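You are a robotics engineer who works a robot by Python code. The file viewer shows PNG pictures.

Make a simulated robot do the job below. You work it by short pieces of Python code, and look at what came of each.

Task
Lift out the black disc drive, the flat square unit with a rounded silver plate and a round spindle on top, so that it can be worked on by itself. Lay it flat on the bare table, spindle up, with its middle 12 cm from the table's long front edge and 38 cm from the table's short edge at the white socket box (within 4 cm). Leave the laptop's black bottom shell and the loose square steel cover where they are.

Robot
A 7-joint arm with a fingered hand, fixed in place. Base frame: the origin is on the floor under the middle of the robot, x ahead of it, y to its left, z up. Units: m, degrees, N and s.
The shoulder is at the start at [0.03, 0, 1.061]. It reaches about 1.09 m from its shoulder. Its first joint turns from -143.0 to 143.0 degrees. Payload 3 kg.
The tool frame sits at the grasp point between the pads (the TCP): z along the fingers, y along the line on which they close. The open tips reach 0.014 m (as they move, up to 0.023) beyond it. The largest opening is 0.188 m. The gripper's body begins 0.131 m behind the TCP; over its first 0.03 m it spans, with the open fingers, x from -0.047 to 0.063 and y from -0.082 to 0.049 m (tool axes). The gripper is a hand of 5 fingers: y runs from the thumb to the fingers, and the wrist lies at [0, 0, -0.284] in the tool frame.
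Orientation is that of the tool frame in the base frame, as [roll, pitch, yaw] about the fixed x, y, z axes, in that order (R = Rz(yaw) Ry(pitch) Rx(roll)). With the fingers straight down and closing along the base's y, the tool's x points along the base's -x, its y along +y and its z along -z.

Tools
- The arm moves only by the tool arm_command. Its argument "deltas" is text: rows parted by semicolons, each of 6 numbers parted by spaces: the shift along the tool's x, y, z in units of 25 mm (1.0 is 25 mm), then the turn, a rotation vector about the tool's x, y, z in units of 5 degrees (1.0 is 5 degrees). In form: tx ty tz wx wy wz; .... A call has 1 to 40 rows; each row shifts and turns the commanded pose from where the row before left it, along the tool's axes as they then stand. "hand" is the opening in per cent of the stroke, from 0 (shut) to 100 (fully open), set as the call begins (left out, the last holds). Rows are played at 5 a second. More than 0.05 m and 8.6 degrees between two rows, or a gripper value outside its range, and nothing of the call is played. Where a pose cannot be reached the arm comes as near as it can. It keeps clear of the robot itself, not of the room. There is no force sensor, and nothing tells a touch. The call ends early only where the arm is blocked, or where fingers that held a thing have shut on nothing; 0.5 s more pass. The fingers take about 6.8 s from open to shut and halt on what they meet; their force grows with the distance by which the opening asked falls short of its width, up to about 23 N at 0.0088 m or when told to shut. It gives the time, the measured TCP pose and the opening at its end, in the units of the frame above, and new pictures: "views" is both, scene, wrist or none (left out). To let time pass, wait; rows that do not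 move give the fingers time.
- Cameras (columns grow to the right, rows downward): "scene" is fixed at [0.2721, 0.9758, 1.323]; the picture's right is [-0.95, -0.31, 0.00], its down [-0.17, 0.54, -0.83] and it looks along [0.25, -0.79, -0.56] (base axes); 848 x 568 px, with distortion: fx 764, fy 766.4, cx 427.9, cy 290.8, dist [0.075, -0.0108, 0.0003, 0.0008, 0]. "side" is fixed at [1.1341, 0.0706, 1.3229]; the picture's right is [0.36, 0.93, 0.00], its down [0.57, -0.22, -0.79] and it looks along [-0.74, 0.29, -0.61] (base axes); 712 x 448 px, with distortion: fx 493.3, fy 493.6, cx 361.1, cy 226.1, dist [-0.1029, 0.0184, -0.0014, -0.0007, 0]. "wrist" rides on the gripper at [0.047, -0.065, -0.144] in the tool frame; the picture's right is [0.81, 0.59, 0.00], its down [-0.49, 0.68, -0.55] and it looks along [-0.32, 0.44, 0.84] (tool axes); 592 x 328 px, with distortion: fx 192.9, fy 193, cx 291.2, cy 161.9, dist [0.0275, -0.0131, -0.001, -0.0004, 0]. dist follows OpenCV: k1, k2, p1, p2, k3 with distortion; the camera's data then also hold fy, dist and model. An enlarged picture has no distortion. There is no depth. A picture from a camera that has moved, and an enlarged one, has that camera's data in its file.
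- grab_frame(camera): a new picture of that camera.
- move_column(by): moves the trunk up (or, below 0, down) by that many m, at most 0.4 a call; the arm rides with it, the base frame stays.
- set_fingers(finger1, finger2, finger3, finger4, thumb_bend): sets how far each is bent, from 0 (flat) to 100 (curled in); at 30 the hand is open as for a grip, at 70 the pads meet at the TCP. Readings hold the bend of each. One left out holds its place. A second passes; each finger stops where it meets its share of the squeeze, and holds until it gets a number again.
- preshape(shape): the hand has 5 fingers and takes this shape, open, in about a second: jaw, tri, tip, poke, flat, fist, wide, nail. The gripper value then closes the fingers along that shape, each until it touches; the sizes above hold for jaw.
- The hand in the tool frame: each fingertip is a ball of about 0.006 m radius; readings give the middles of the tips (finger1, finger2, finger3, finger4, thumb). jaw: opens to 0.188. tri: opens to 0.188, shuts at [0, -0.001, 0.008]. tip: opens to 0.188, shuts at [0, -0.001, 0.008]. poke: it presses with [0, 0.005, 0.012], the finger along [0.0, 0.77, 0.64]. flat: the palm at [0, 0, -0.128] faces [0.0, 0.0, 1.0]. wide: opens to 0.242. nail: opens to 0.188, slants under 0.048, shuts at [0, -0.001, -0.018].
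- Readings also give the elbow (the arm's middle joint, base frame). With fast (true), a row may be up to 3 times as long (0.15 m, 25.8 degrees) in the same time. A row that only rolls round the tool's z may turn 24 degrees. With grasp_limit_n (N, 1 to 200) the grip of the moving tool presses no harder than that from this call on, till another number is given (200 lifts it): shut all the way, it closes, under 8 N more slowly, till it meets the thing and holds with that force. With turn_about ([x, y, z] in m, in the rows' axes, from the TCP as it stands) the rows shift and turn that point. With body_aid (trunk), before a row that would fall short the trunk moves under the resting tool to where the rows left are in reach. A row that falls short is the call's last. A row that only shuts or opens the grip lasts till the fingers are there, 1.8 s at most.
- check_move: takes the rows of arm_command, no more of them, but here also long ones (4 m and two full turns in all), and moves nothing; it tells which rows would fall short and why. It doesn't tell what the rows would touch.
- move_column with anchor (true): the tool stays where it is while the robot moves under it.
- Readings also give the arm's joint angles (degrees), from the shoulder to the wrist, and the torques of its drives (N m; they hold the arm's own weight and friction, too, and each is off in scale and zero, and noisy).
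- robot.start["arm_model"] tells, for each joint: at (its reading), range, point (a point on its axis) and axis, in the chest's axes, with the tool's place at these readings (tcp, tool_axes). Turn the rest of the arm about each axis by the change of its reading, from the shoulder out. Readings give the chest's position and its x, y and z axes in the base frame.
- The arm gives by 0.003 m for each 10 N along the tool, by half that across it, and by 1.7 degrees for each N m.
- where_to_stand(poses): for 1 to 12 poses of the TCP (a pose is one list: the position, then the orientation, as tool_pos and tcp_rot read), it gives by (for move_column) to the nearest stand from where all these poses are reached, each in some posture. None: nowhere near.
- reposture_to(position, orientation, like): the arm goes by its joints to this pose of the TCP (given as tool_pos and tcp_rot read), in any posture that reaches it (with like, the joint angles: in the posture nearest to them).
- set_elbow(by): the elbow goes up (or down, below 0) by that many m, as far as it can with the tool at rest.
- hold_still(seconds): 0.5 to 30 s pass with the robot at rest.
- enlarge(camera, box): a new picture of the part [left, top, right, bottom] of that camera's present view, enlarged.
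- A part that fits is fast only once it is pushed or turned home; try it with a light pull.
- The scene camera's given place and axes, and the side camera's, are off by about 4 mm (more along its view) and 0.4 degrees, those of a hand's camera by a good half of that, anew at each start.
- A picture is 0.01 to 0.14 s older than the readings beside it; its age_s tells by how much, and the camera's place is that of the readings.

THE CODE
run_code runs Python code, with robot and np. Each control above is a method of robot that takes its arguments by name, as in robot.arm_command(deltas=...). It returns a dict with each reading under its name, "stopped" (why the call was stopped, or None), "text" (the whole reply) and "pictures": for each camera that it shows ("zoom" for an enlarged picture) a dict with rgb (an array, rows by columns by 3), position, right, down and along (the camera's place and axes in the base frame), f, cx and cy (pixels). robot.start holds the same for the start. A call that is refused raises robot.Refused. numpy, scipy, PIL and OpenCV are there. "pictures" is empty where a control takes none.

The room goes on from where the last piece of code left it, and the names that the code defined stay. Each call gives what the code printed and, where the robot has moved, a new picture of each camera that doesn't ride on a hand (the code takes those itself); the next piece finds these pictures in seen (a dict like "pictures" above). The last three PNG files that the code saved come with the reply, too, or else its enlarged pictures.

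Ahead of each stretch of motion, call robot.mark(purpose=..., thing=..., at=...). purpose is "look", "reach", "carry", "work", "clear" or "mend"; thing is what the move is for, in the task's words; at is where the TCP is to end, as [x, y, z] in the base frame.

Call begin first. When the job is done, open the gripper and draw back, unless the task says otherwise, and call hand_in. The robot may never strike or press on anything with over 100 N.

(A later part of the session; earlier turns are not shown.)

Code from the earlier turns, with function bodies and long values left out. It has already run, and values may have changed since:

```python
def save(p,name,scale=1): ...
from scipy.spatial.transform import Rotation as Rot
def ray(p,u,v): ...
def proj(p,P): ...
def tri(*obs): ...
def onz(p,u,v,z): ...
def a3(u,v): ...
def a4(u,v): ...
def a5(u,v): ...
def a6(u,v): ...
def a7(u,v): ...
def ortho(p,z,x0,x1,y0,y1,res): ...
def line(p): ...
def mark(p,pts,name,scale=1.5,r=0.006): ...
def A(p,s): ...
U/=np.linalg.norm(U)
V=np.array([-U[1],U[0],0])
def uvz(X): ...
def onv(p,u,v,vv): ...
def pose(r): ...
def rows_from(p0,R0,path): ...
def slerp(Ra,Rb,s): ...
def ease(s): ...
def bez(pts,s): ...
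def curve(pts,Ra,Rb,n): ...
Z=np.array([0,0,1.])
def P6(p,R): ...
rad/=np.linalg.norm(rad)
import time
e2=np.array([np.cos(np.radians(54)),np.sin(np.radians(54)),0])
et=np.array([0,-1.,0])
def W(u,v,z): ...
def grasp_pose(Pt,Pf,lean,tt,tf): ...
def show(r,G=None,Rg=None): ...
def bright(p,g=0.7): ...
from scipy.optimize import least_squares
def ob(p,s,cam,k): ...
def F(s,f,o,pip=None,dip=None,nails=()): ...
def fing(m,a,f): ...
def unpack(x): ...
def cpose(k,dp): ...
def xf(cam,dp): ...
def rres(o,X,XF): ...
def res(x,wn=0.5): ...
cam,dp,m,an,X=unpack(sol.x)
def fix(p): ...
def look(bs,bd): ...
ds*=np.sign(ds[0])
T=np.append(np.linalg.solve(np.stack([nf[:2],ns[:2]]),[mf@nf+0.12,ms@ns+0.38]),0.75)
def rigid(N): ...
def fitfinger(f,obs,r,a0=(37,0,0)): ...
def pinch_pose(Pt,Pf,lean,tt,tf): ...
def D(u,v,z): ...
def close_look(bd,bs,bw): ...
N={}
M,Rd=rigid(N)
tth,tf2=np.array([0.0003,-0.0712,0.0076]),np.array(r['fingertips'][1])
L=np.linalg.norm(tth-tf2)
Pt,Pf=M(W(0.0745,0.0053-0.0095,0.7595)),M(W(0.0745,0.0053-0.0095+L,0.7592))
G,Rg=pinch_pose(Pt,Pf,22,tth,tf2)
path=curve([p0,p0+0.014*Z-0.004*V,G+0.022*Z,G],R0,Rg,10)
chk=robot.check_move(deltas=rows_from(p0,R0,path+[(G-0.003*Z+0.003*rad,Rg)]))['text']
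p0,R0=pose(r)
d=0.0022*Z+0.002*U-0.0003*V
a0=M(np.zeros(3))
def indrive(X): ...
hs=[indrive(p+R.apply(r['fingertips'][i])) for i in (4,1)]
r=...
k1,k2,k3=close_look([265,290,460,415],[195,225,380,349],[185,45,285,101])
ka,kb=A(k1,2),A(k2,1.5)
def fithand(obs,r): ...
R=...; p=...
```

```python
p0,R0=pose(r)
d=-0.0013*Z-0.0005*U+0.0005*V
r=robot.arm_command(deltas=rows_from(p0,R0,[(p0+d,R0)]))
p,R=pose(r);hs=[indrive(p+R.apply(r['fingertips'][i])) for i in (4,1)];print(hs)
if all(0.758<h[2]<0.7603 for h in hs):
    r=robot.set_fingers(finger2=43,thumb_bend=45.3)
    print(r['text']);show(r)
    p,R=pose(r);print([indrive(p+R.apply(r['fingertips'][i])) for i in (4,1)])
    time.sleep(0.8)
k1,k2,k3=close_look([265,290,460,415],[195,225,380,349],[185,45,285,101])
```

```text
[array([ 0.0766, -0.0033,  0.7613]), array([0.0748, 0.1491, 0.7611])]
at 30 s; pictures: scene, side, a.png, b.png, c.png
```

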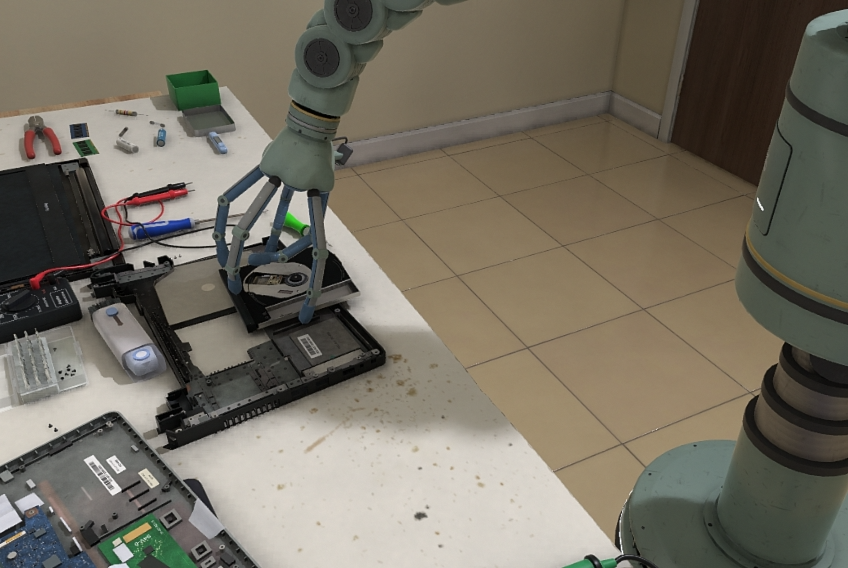

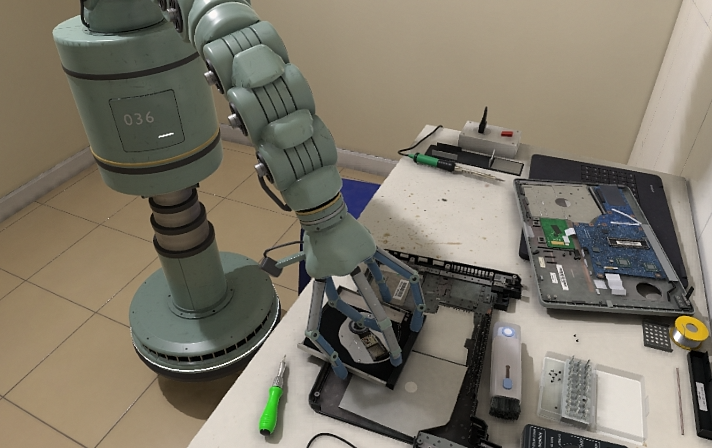

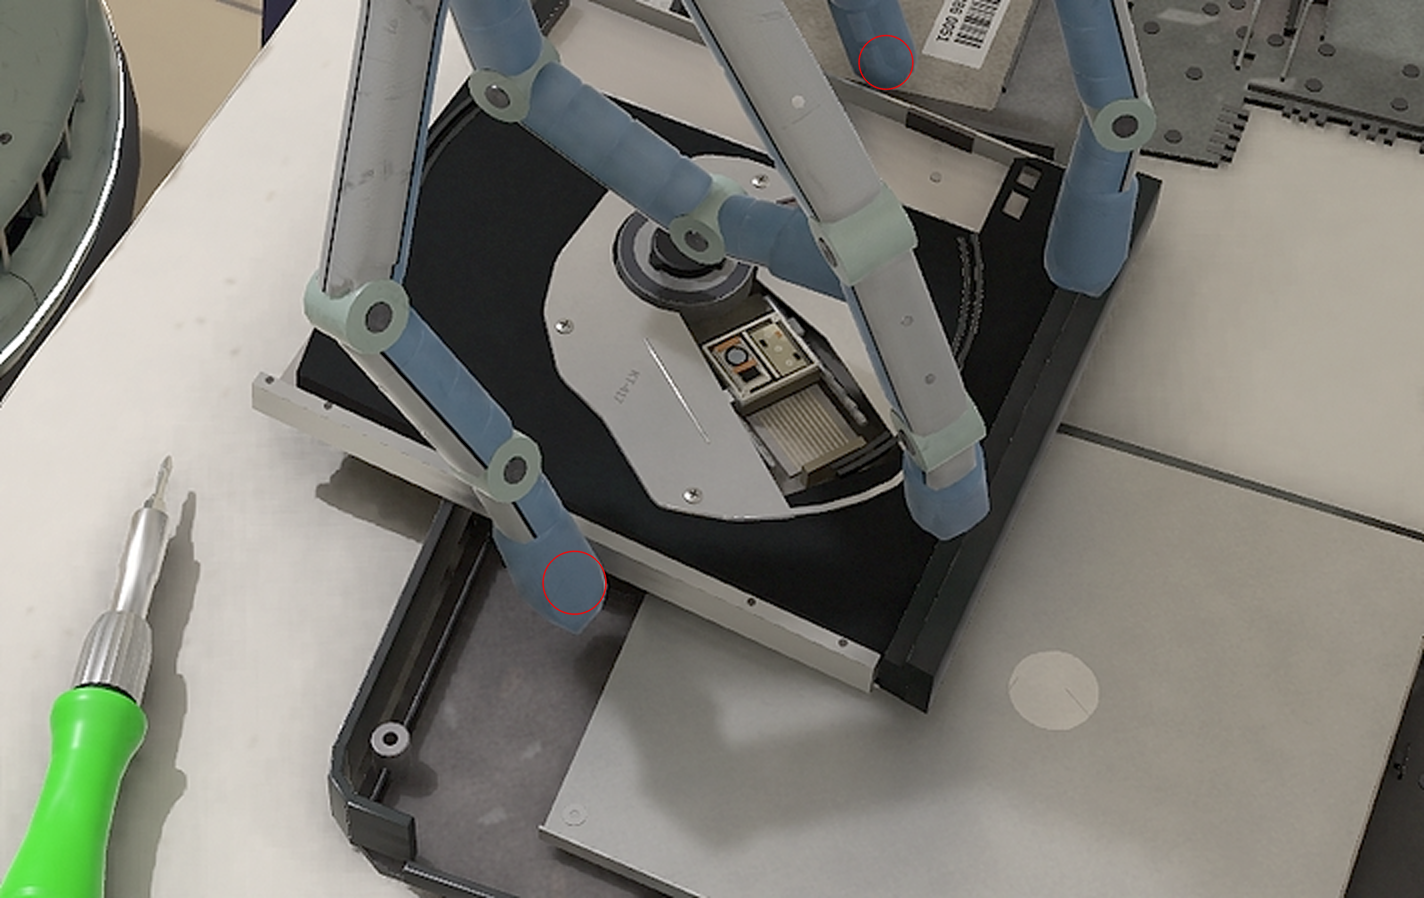

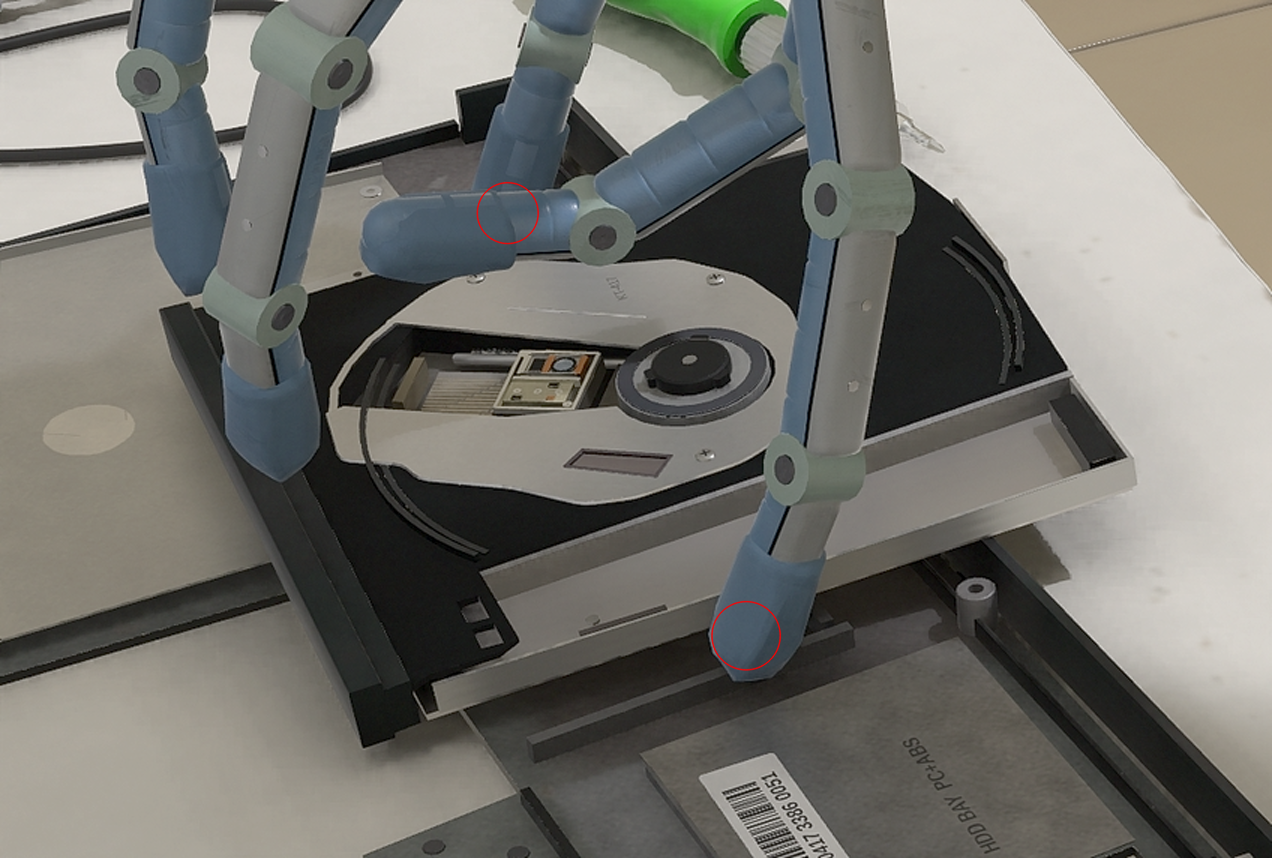

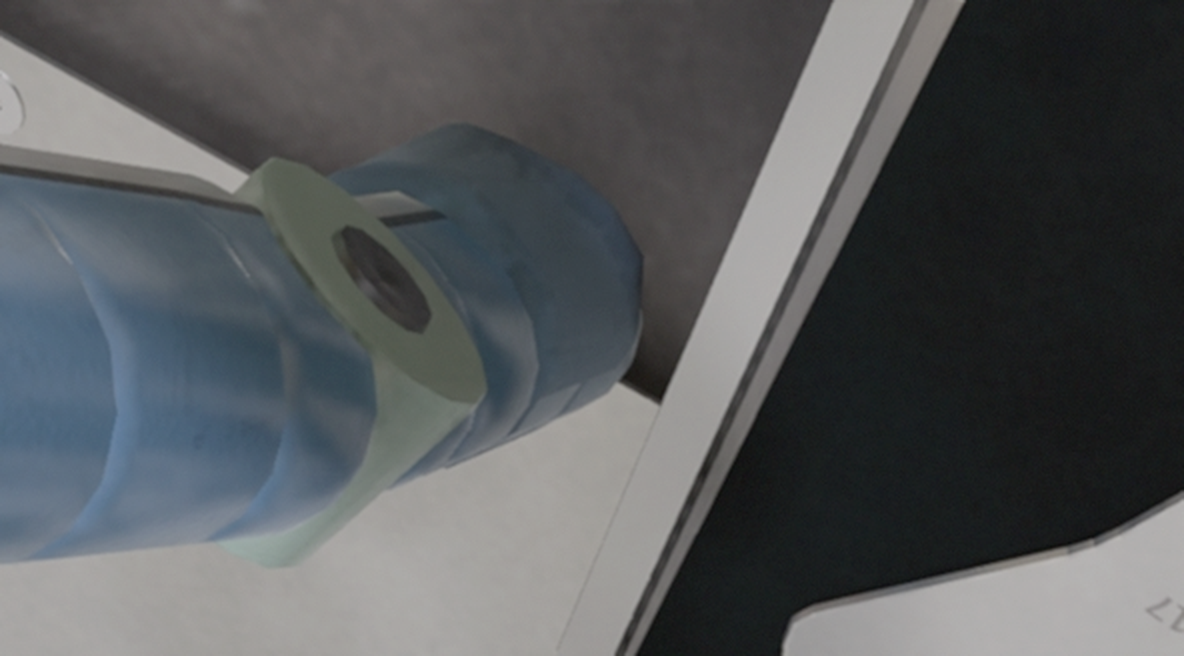

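```python
print(r['text'])
p0,R0=pose(r)
r=robot.arm_command(deltas=rows_from(p0,R0,[(p0-0.0004*Z,R0),(p0-0.0007*Z,R0),(p0-0.0009*Z,R0)]))
print(r['text'])
p,R=pose(r);hs=[indrive(p+R.apply(r['fingertips'][i])) for i in (4,1)];print(hs)
if all(0.758<h[2]<0.7603 for h in hs):
    r=robot.set_fingers(finger2=43,thumb_bend=45.3)
    print(r['text']);show(r)
    p,R=pose(r);print([indrive(p+R.apply(r['fingertips'][i])) for i in (4,1)])
    time.sleep(0.8)
k1,k2,k3=close_look([265,290,460,415],[195,225,380,349],[185,45,285,101])
```

```text
time: 30.3
tool_pos: [0.7206, 0.2564, 0.7824]
tcp_rot: [172.6, 20.8, -158.1]
finger_gap: 0.0689
shape: fingers
bend: [82.0, 34.0, 50.0, 50.0, 45.0]
fingertips: [[-0.0217, 0.0065, -0.0184], [0.0526, 0.0727, 0.008], [-0.0315, 0.045, 0.0083], [-0.0509, -0.017, 0.0076], [0.0001, -0.0704, 0.0076]]
joint angles: [-25.5, 32.1, 6.6, 3.2, 15.3, 17.5, -108.0]
joint torques: [0.09, -17.49, 0.5, -4.73, 0.48, -0.26, -0.05]
elbow: [0.4523, 0.1312, 1.1666]
joints allow a turn about the tool's z of: [280.0, -80.0]
trunk travel left (down, up): [-0.17, 0.32]
chest position: [0.0007, -0.0001, 1.1477]
chest axes: [[1.0, 0.0, 0.0], [0.0, 1.0, 0.0], [0.0, 0.0, 1.0]]
time: 31.0
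tool_pos: [0.7197, 0.2548, 0.7814]
tcp_rot: [172.6, 20.8, -158.1]
finger_gap: 0.0689
shape: fingers
bend: [82.0, 34.0, 50.0, 50.0, 45.0]
fingertips: [[-0.0217, 0.0065, -0.0184], [0.0526, 0.0727, 0.008], [-0.0315, 0.045, 0.0083], [-0.0509, -0.017, 0.0076], [0.0001, -0.0704, 0.0076]]
joint angles: [-25.5, 32.2, 6.6, 3.2, 15.4, 17.5, -108.1]
joint torques: [-0.23, -17.6, 0.87, -4.66, 0.43, -0.36, -0.02]
elbow: [0.4529, 0.1319, 1.1654]
joints allow a turn about the tool's z of: [280.0, -80.0]
trunk travel left (down, up): [-0.17, 0.32]
chest position: [0.0007, -0.0001, 1.1477]
chest axes: [[1.0, 0.0, 0.0], [0.0, 1.0, 0.0], [0.0, 0.0, 1.0]]
[array([ 0.0749, -0.0039,  0.7601]), array([0.0732, 0.1485, 0.76  ])]
time: 32.2
tool_pos: [0.7197, 0.2547, 0.7817]
tcp_rot: [172.7, 20.9, -158.1]
finger_gap: 0.067
shape: fingers
bend: [82.0, 38.0, 50.0, 50.0, 46.0]
fingertips: [[-0.0217, 0.0065, -0.0184], [0.0483, 0.0663, 0.0081], [-0.0315, 0.045, 0.0083], [-0.0509, -0.017, 0.0076], [-0.0001, -0.0671, 0.0085]]
joint angles: [-25.5, 32.1, 6.6, 3.3, 15.2, 17.4, -108.0]
joint torques: [-0.67, -15.76, 0.8, -3.19, 0.33, -0.06, 0.05]
elbow: [0.4521, 0.1316, 1.1664]
trunk travel left (down, up): [-0.17, 0.32]
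chest position: [0.0006, -0.0001, 1.1477]
chest axes: [[1.0, 0.0, 0.0001], [0.0, 1.0, 0.0], [-0.0001, 0.0, 1.0]]
f1 82.0 0.0227 -0.0184 [0.0504 0.0443 0.8073]
f2 38.0 0.082 0.0081 [0.0291 0.1275 0.7648]
f3 50.0 0.0549 0.0083 [0.0852 0.0726 0.7906]
f4 50.0 0.0537 0.0076 [0.0737 0.0087 0.7908]
th 46.0 0.0671 0.0085 [ 0.0105 -0.0132  0.7659]
[array([ 0.0763, -0.0009,  0.7603]), array([0.0749, 0.141 , 0.7608])]
at 32 s; pictures: scene, side, a.png, b.png, c.png
```

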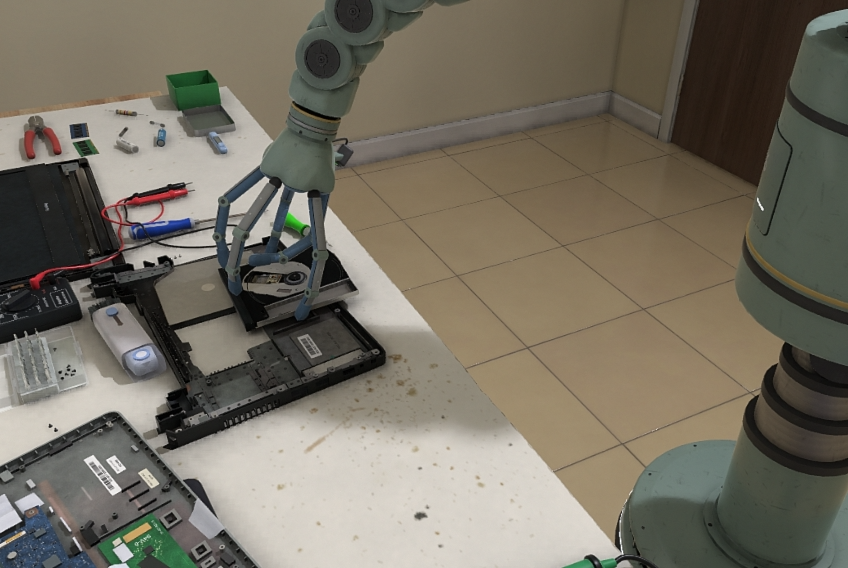

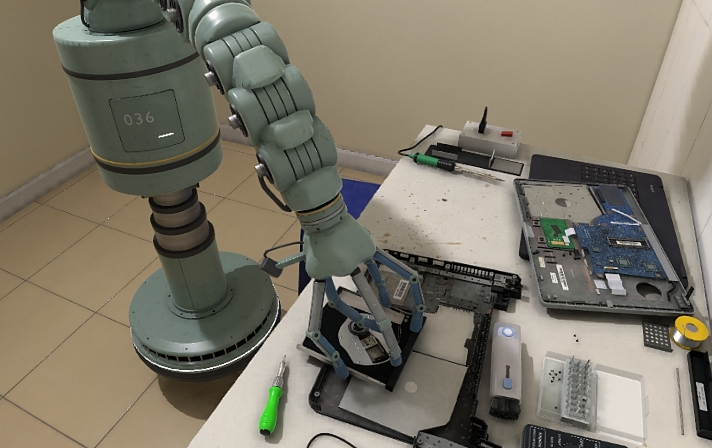

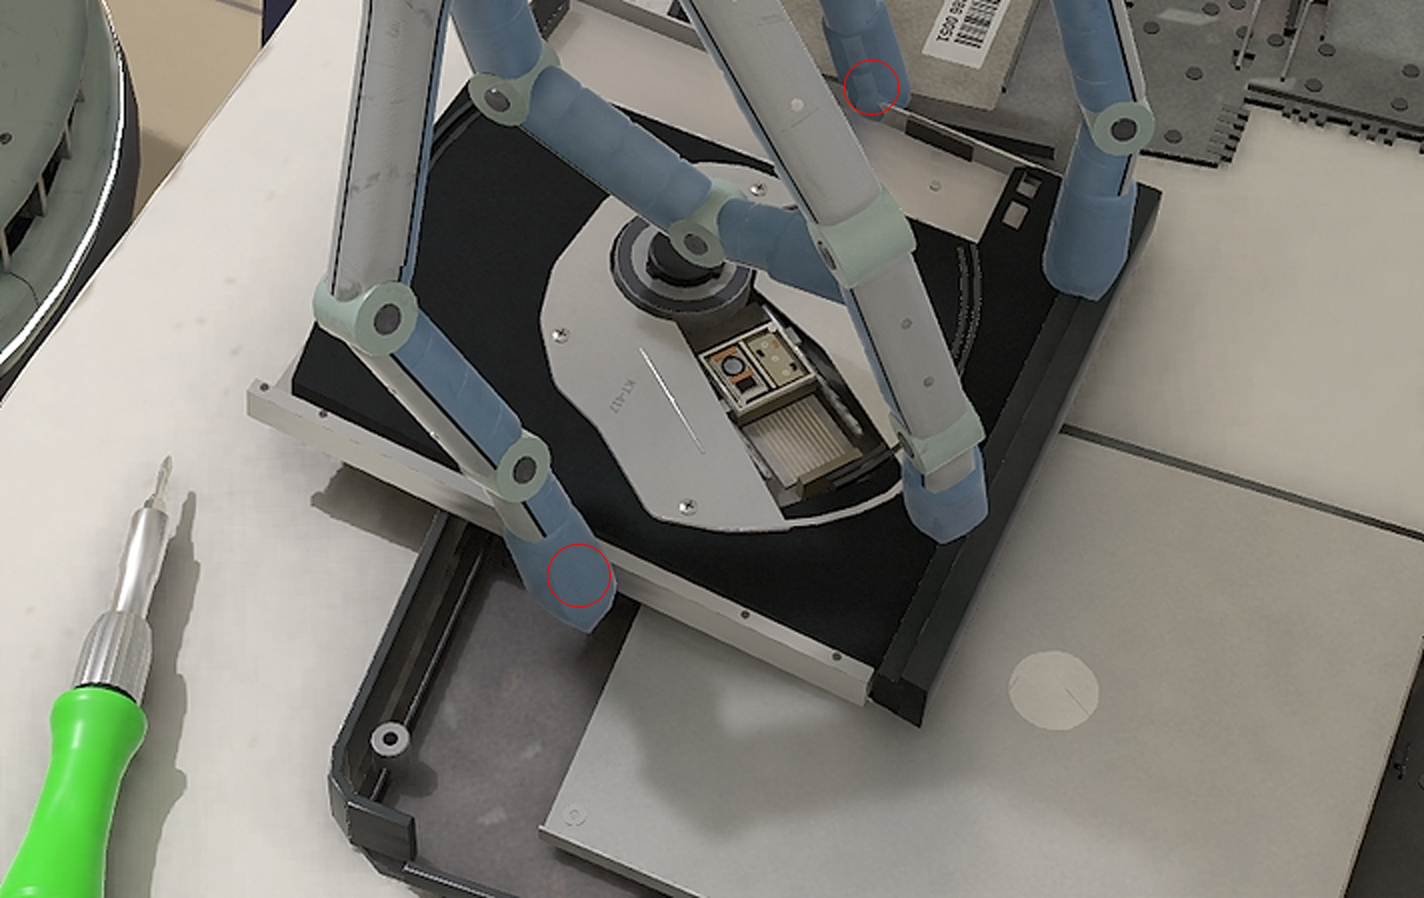

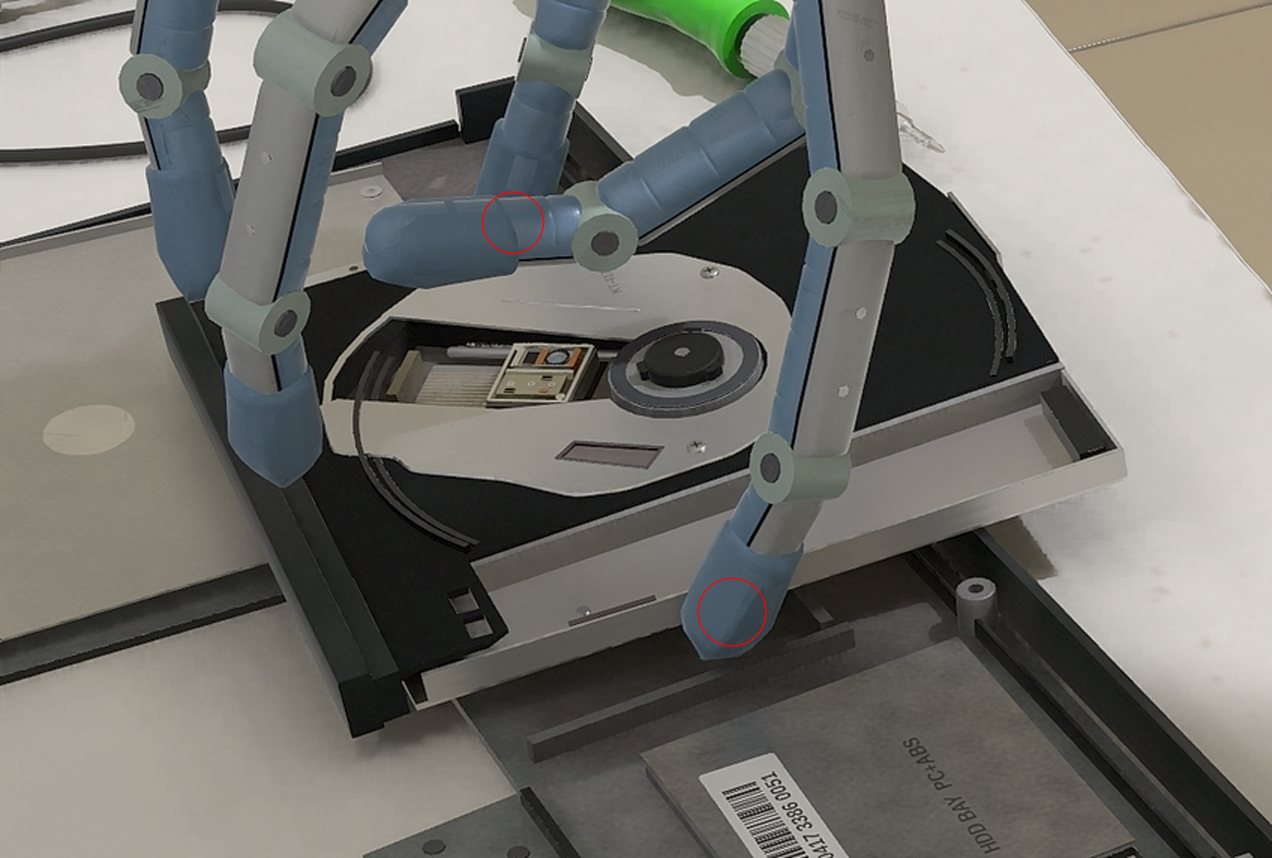

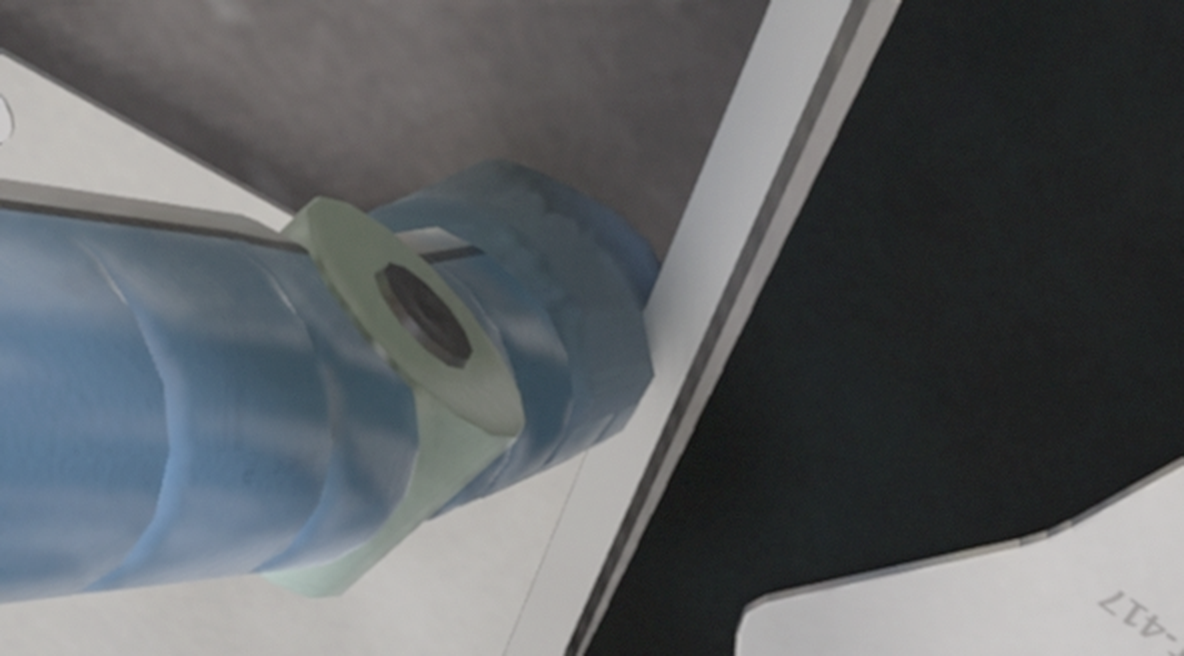

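```python
p0,R0=pose(r)
cm=(np.array(r['fingertips'][4])+np.array(r['fingertips'][1]))/2
c0=p0+R0.apply(cm)
Rlev=Rot.align_vectors([Z],[Rd.apply(Z)])[0];print(np.degrees(Rlev.as_rotvec()))
R1=Rlev*R0
path=[]
for d,s in [(0.001,0),(0.004,0.1),(0.008,0.35),(0.012,0.65),(0.015,0.9),(0.017,1)]:
    R=slerp(R0,R1,s);path.append((c0+d*Z-R.apply(cm),R))
Tp=T+0.0075*Z-R1.apply(cm)
robot.mark(purpose='carry',thing='black disc drive',at=[float(x) for x in Tp])
r=robot.arm_command(deltas=rows_from(p0,R0,path))
print(r['text']);show(r)
k1,k2,k3=close_look([265,280,460,405],[195,215,380,339],[185,45,285,101])
```

```text
[ 3.3617 -2.6807  0.    ]
time: 33.9
tool_pos: [0.719, 0.2547, 0.8011]
tcp_rot: [170.5, 24.0, -159.2]
finger_gap: 0.0666
shape: fingers
bend: [82.0, 38.0, 50.0, 50.0, 46.0]
fingertips: [[-0.0217, 0.0065, -0.0184], [0.0483, 0.0663, 0.0081], [-0.0315, 0.045, 0.0083], [-0.0509, -0.017, 0.0076], [-0.0001, -0.0671, 0.0085]]
joint angles: [-23.3, 29.5, 6.1, 7.3, 19.8, 14.0, -114.2]
joint torques: [-0.16, -19.41, 0.76, -5.57, 0.46, -0.84, 0.04]
elbow: [0.45, 0.1204, 1.1996]
joints allow a turn about the tool's z of: [290.0, -80.0]
trunk travel left (down, up): [-0.17, 0.32]
chest position: [0.0006, 0.0, 1.1477]
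chest axes: [[1.0, 0.0, 0.0001], [0.0, 1.0, -0.0001], [-0.0001, 0.0001, 1.0]]
f1 82.0 0.0227 -0.0184 [0.0483 0.0446 0.8275]
f2 38.0 0.082 0.0081 [0.0301 0.1281 0.7842]
f3 50.0 0.0549 0.0083 [0.0842 0.0729 0.8132]
f4 50.0 0.0537 0.0076 [0.0724 0.009  0.8124]
th 46.0 0.0671 0.0085 [ 0.0109 -0.0125  0.7834]
at 34 s; pictures: scene, side, a.png, b.png, c.png
```

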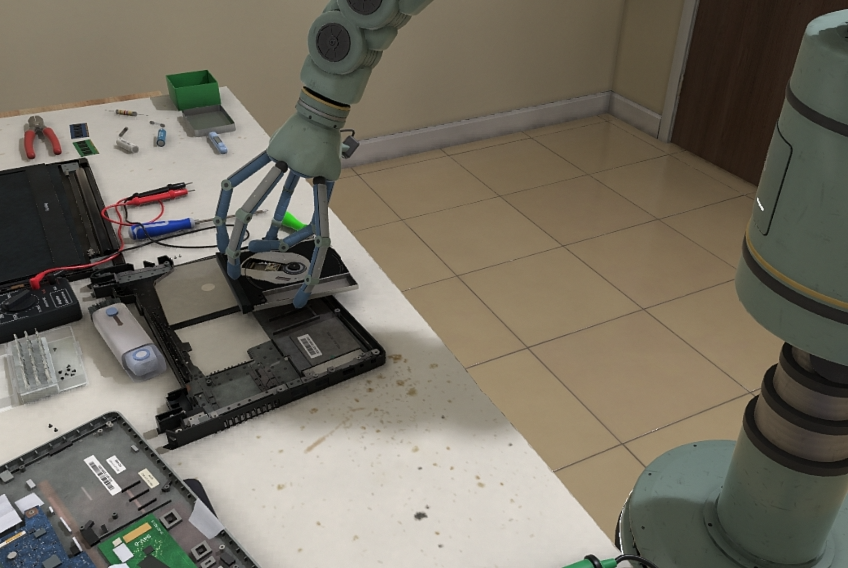

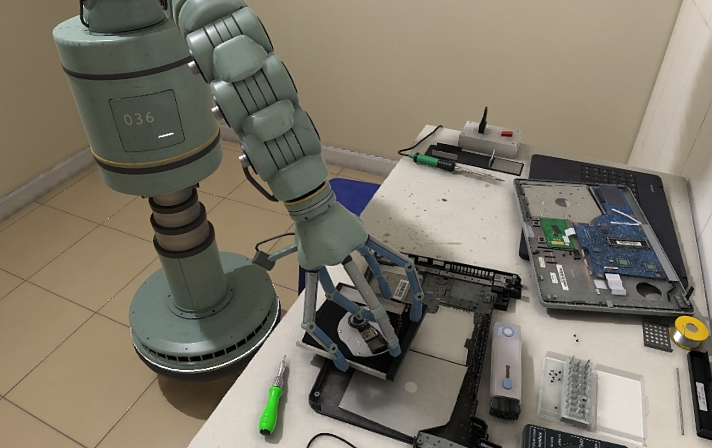

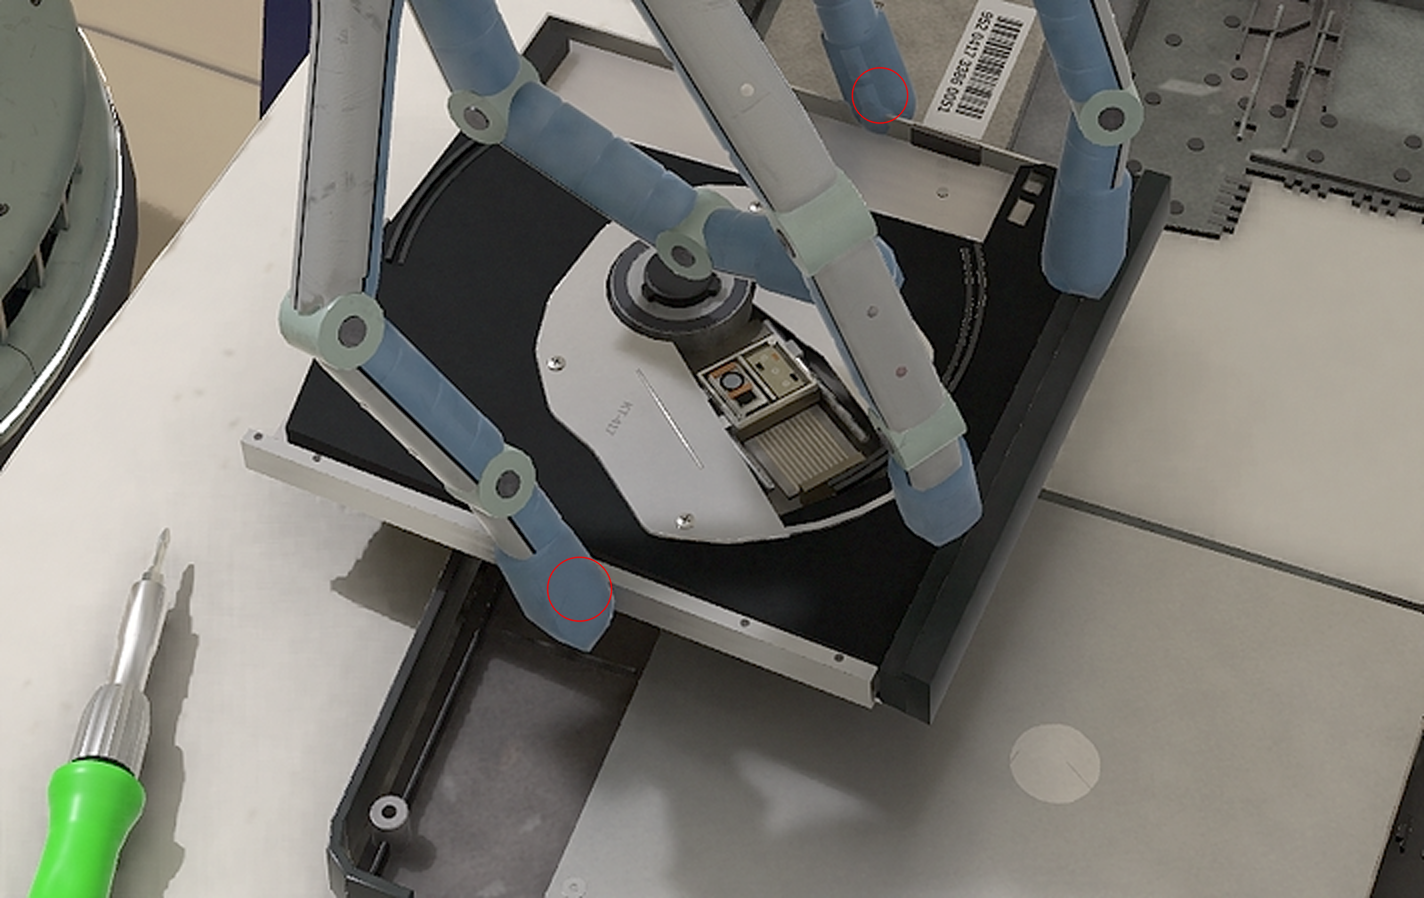

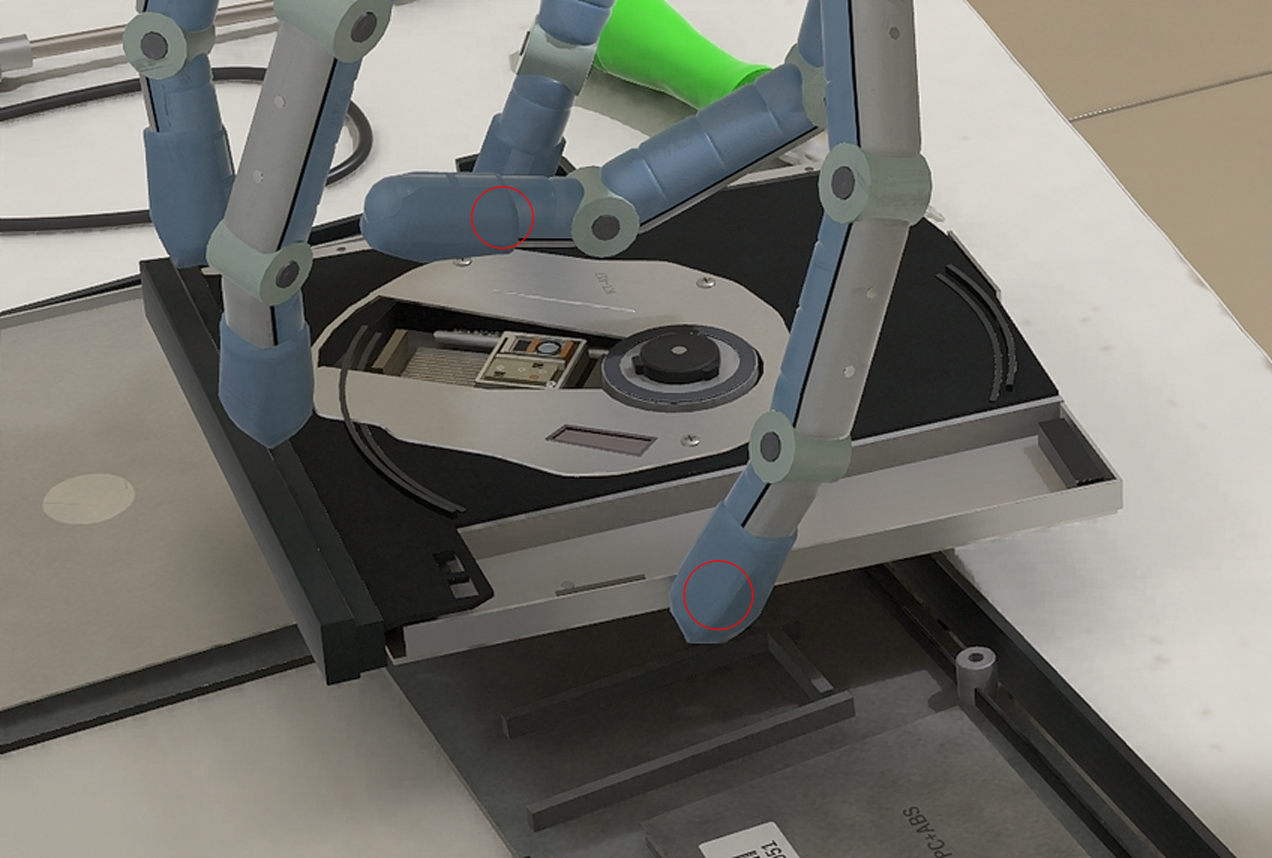

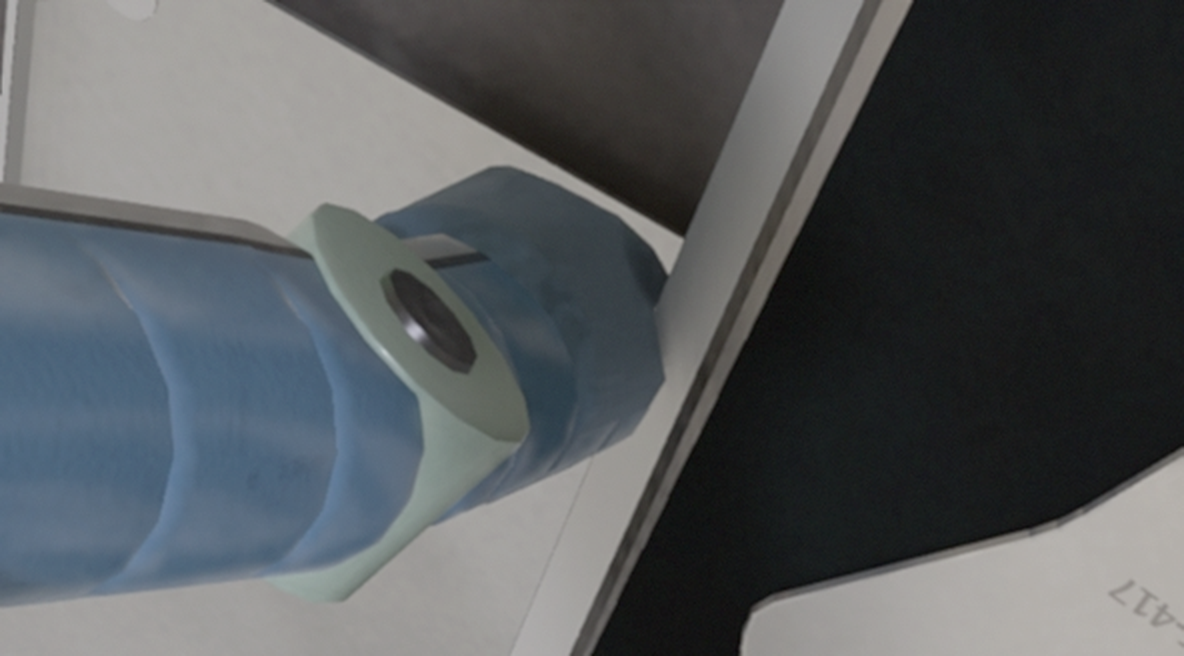

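```python
ka,kb=A(k1,2),A(k2,1.5)
N={}
for k,(a,b) in {'screw2':((556,362),(706,282)),'screw3':((685,520),(462,260)),'rh3':((745,622),(341,250)),'rh2':((317,458),(809,169)),'rivet':((942,192),(567,585)),'bez_top_b':((1171,177),(321,626)),'ch_corner':((549,14),(1121,479))}.items():
    N[k],e=tri(ka(*a),kb(*b));print(k,uvz(N[k]),round(e[0],4))
M,Rd=rigid(N);print(np.degrees(Rd.as_rotvec()))
Mid0=W(0.0715,0.072,0.7562);Mid=M(Mid0);print(Mid)
p0,R0=pose(r)
a0=M(np.zeros(3));print([indrive(p0+R0.apply(r['fingertips'][i])) for i in (4,1)])
Rw=Rot.from_rotvec((np.arctan2(ds[1],ds[0])-np.arctan2(U[1],U[0]))*Z)*Rd.inv()
Rp=Rw*R0;Tp=T+Rw.apply(p0-Mid)
tz=[(Tp+Rp.apply(r['fingertips'][i]))[2] for i in (4,1)];print(tz)
Tp=Tp+(0.7580-min(tz))*Z
path=curve([p0,p0+0.025*Z,Tp+0.06*Z,Tp+0.05*Z,Tp+0.006*Z],R0,Rp,20)+[(Tp+d*Z,Rp) for d in (0.004,0.002,0.0005,0)]
path=path[:19]+path[20:]
for p,R in path: print(uvz(p+R.apply(R0.inv().apply(Mid-p0))))
chk=robot.check_move(deltas=rows_from(p0,R0,path))['text'];print(Tp,chk)
```

```text
screw2 [-0.0108  0.0352  0.7862] 0.0
screw3 [0.026  0.0054 0.7878] 0.0
rh3 [ 0.0435 -0.0123  0.7867] 0.0
rh2 [-0.0483  0.0013  0.7823] 0.0
rivet [0.0497 0.1074 0.7813] 0.0
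bez_top_b [0.0962 0.1142 0.7944] 0.0001
ch_corner [-0.0477  0.1316  0.7822] 0.0002
[ 2.3909 -1.1645 -8.5611]
[0.6994 0.2456 0.7779]
[array([0.0764, 0.0024, 0.7624]), array([0.0744, 0.1443, 0.7613])]
[np.float64(0.7562038662066382), np.float64(0.755081689412088)]
[0.0167 0.0572 0.7787]
[0.0167 0.0586 0.7807]
[0.0171 0.0638 0.7837]
[0.0178 0.0758 0.7874]
[0.0192 0.0964 0.7913]
[0.0211 0.1258 0.7951]
[0.0235 0.1628 0.7984]
[0.0263 0.2044 0.8009]
[0.0291 0.247  0.8022]
[0.0317 0.287  0.8022]
[0.034  0.3215 0.8007]
[0.0358 0.3486 0.7977]
[0.037  0.3679 0.7933]
[0.0377 0.3801 0.7878]
[0.0381 0.3869 0.7815]
[0.0383 0.3899 0.775 ]
[0.0383 0.391  0.7688]
[0.0382 0.3912 0.7637]
[0.0382 0.3912 0.7602]
[0.0382 0.3912 0.7569]
[0.0382 0.3912 0.7549]
[0.0382 0.3912 0.7534]
[0.0382 0.3912 0.7529]
[0.4742 0.4852 0.7752] every row is in reach
fingertips at the last pose, as now bent (base frame): [[0.484, 0.495, 0.797], [0.406, 0.528, 0.755], [0.484, 0.539, 0.782], [0.528, 0.493, 0.782], [0.508, 0.429, 0.755]]
at 34 s; pictures: scene, side
```

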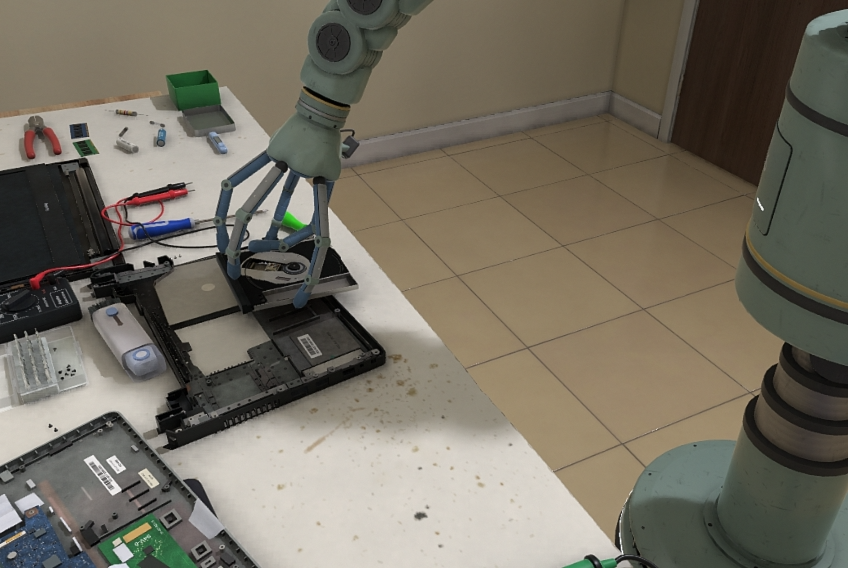

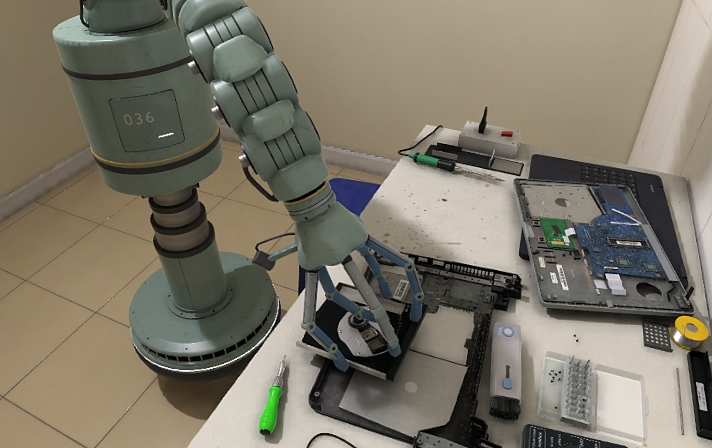

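```python
Tp2=Tp+0.0008*Z
path=curve([p0,p0+0.025*Z,Tp2+0.06*Z,Tp2+0.05*Z,Tp2+0.006*Z],R0,Rp,22)[:21]+[(Tp2+d*Z,Rp) for d in (0.004,0.002,0.0005,0)]
robot.mark(purpose='carry',thing='black disc drive',at=[float(x) for x in Tp2])
r=robot.arm_command(deltas=rows_from(p0,R0,path))
print(r['text']);show(r)
k1,k2,k3=close_look([340,160,530,280],[270,345,520,513],[185,45,285,101])
```

```text
time: 39.4
tool_pos: [0.474, 0.4857, 0.7727]
tcp_rot: [171.7, 21.9, -155.4]
finger_gap: 0.0664
shape: fingers
bend: [82.0, 38.0, 50.0, 50.0, 48.0]
fingertips: [[-0.0217, 0.0065, -0.0184], [0.0477, 0.0644, 0.0063], [-0.0315, 0.045, 0.0083], [-0.0509, -0.017, 0.0076], [-0.0003, -0.0676, 0.0059]]
joint angles: [-31.6, 25.3, -13.6, 15.8, 4.0, 5.6, -60.3]
joint torques: [-0.64, -7.58, 0.47, 0.16, 0.05, -0.25, 0.02]
elbow: [0.3093, 0.302, 1.2279]
joints allow a turn about the tool's z of: [250.0, -130.0]
trunk travel left (down, up): [-0.17, 0.32]
chest position: [0.0005, -0.0005, 1.1477]
chest axes: [[1.0, 0.0, 0.0002], [0.0, 1.0, 0.0004], [-0.0002, -0.0004, 1.0]]
f1 82.0 0.0227 -0.0184 [0.0728 0.3813 0.7986]
f2 38.0 0.0801 0.0063 [0.0471 0.4616 0.7578]
f3 50.0 0.0549 0.0083 [0.1064 0.4116 0.7829]
f4 50.0 0.0537 0.0076 [0.0984 0.3471 0.7824]
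th 48.0 0.0676 0.0059 [0.036  0.3216 0.7583]
at 40 s; pictures: scene, side, a.png, b.png, c.png
```

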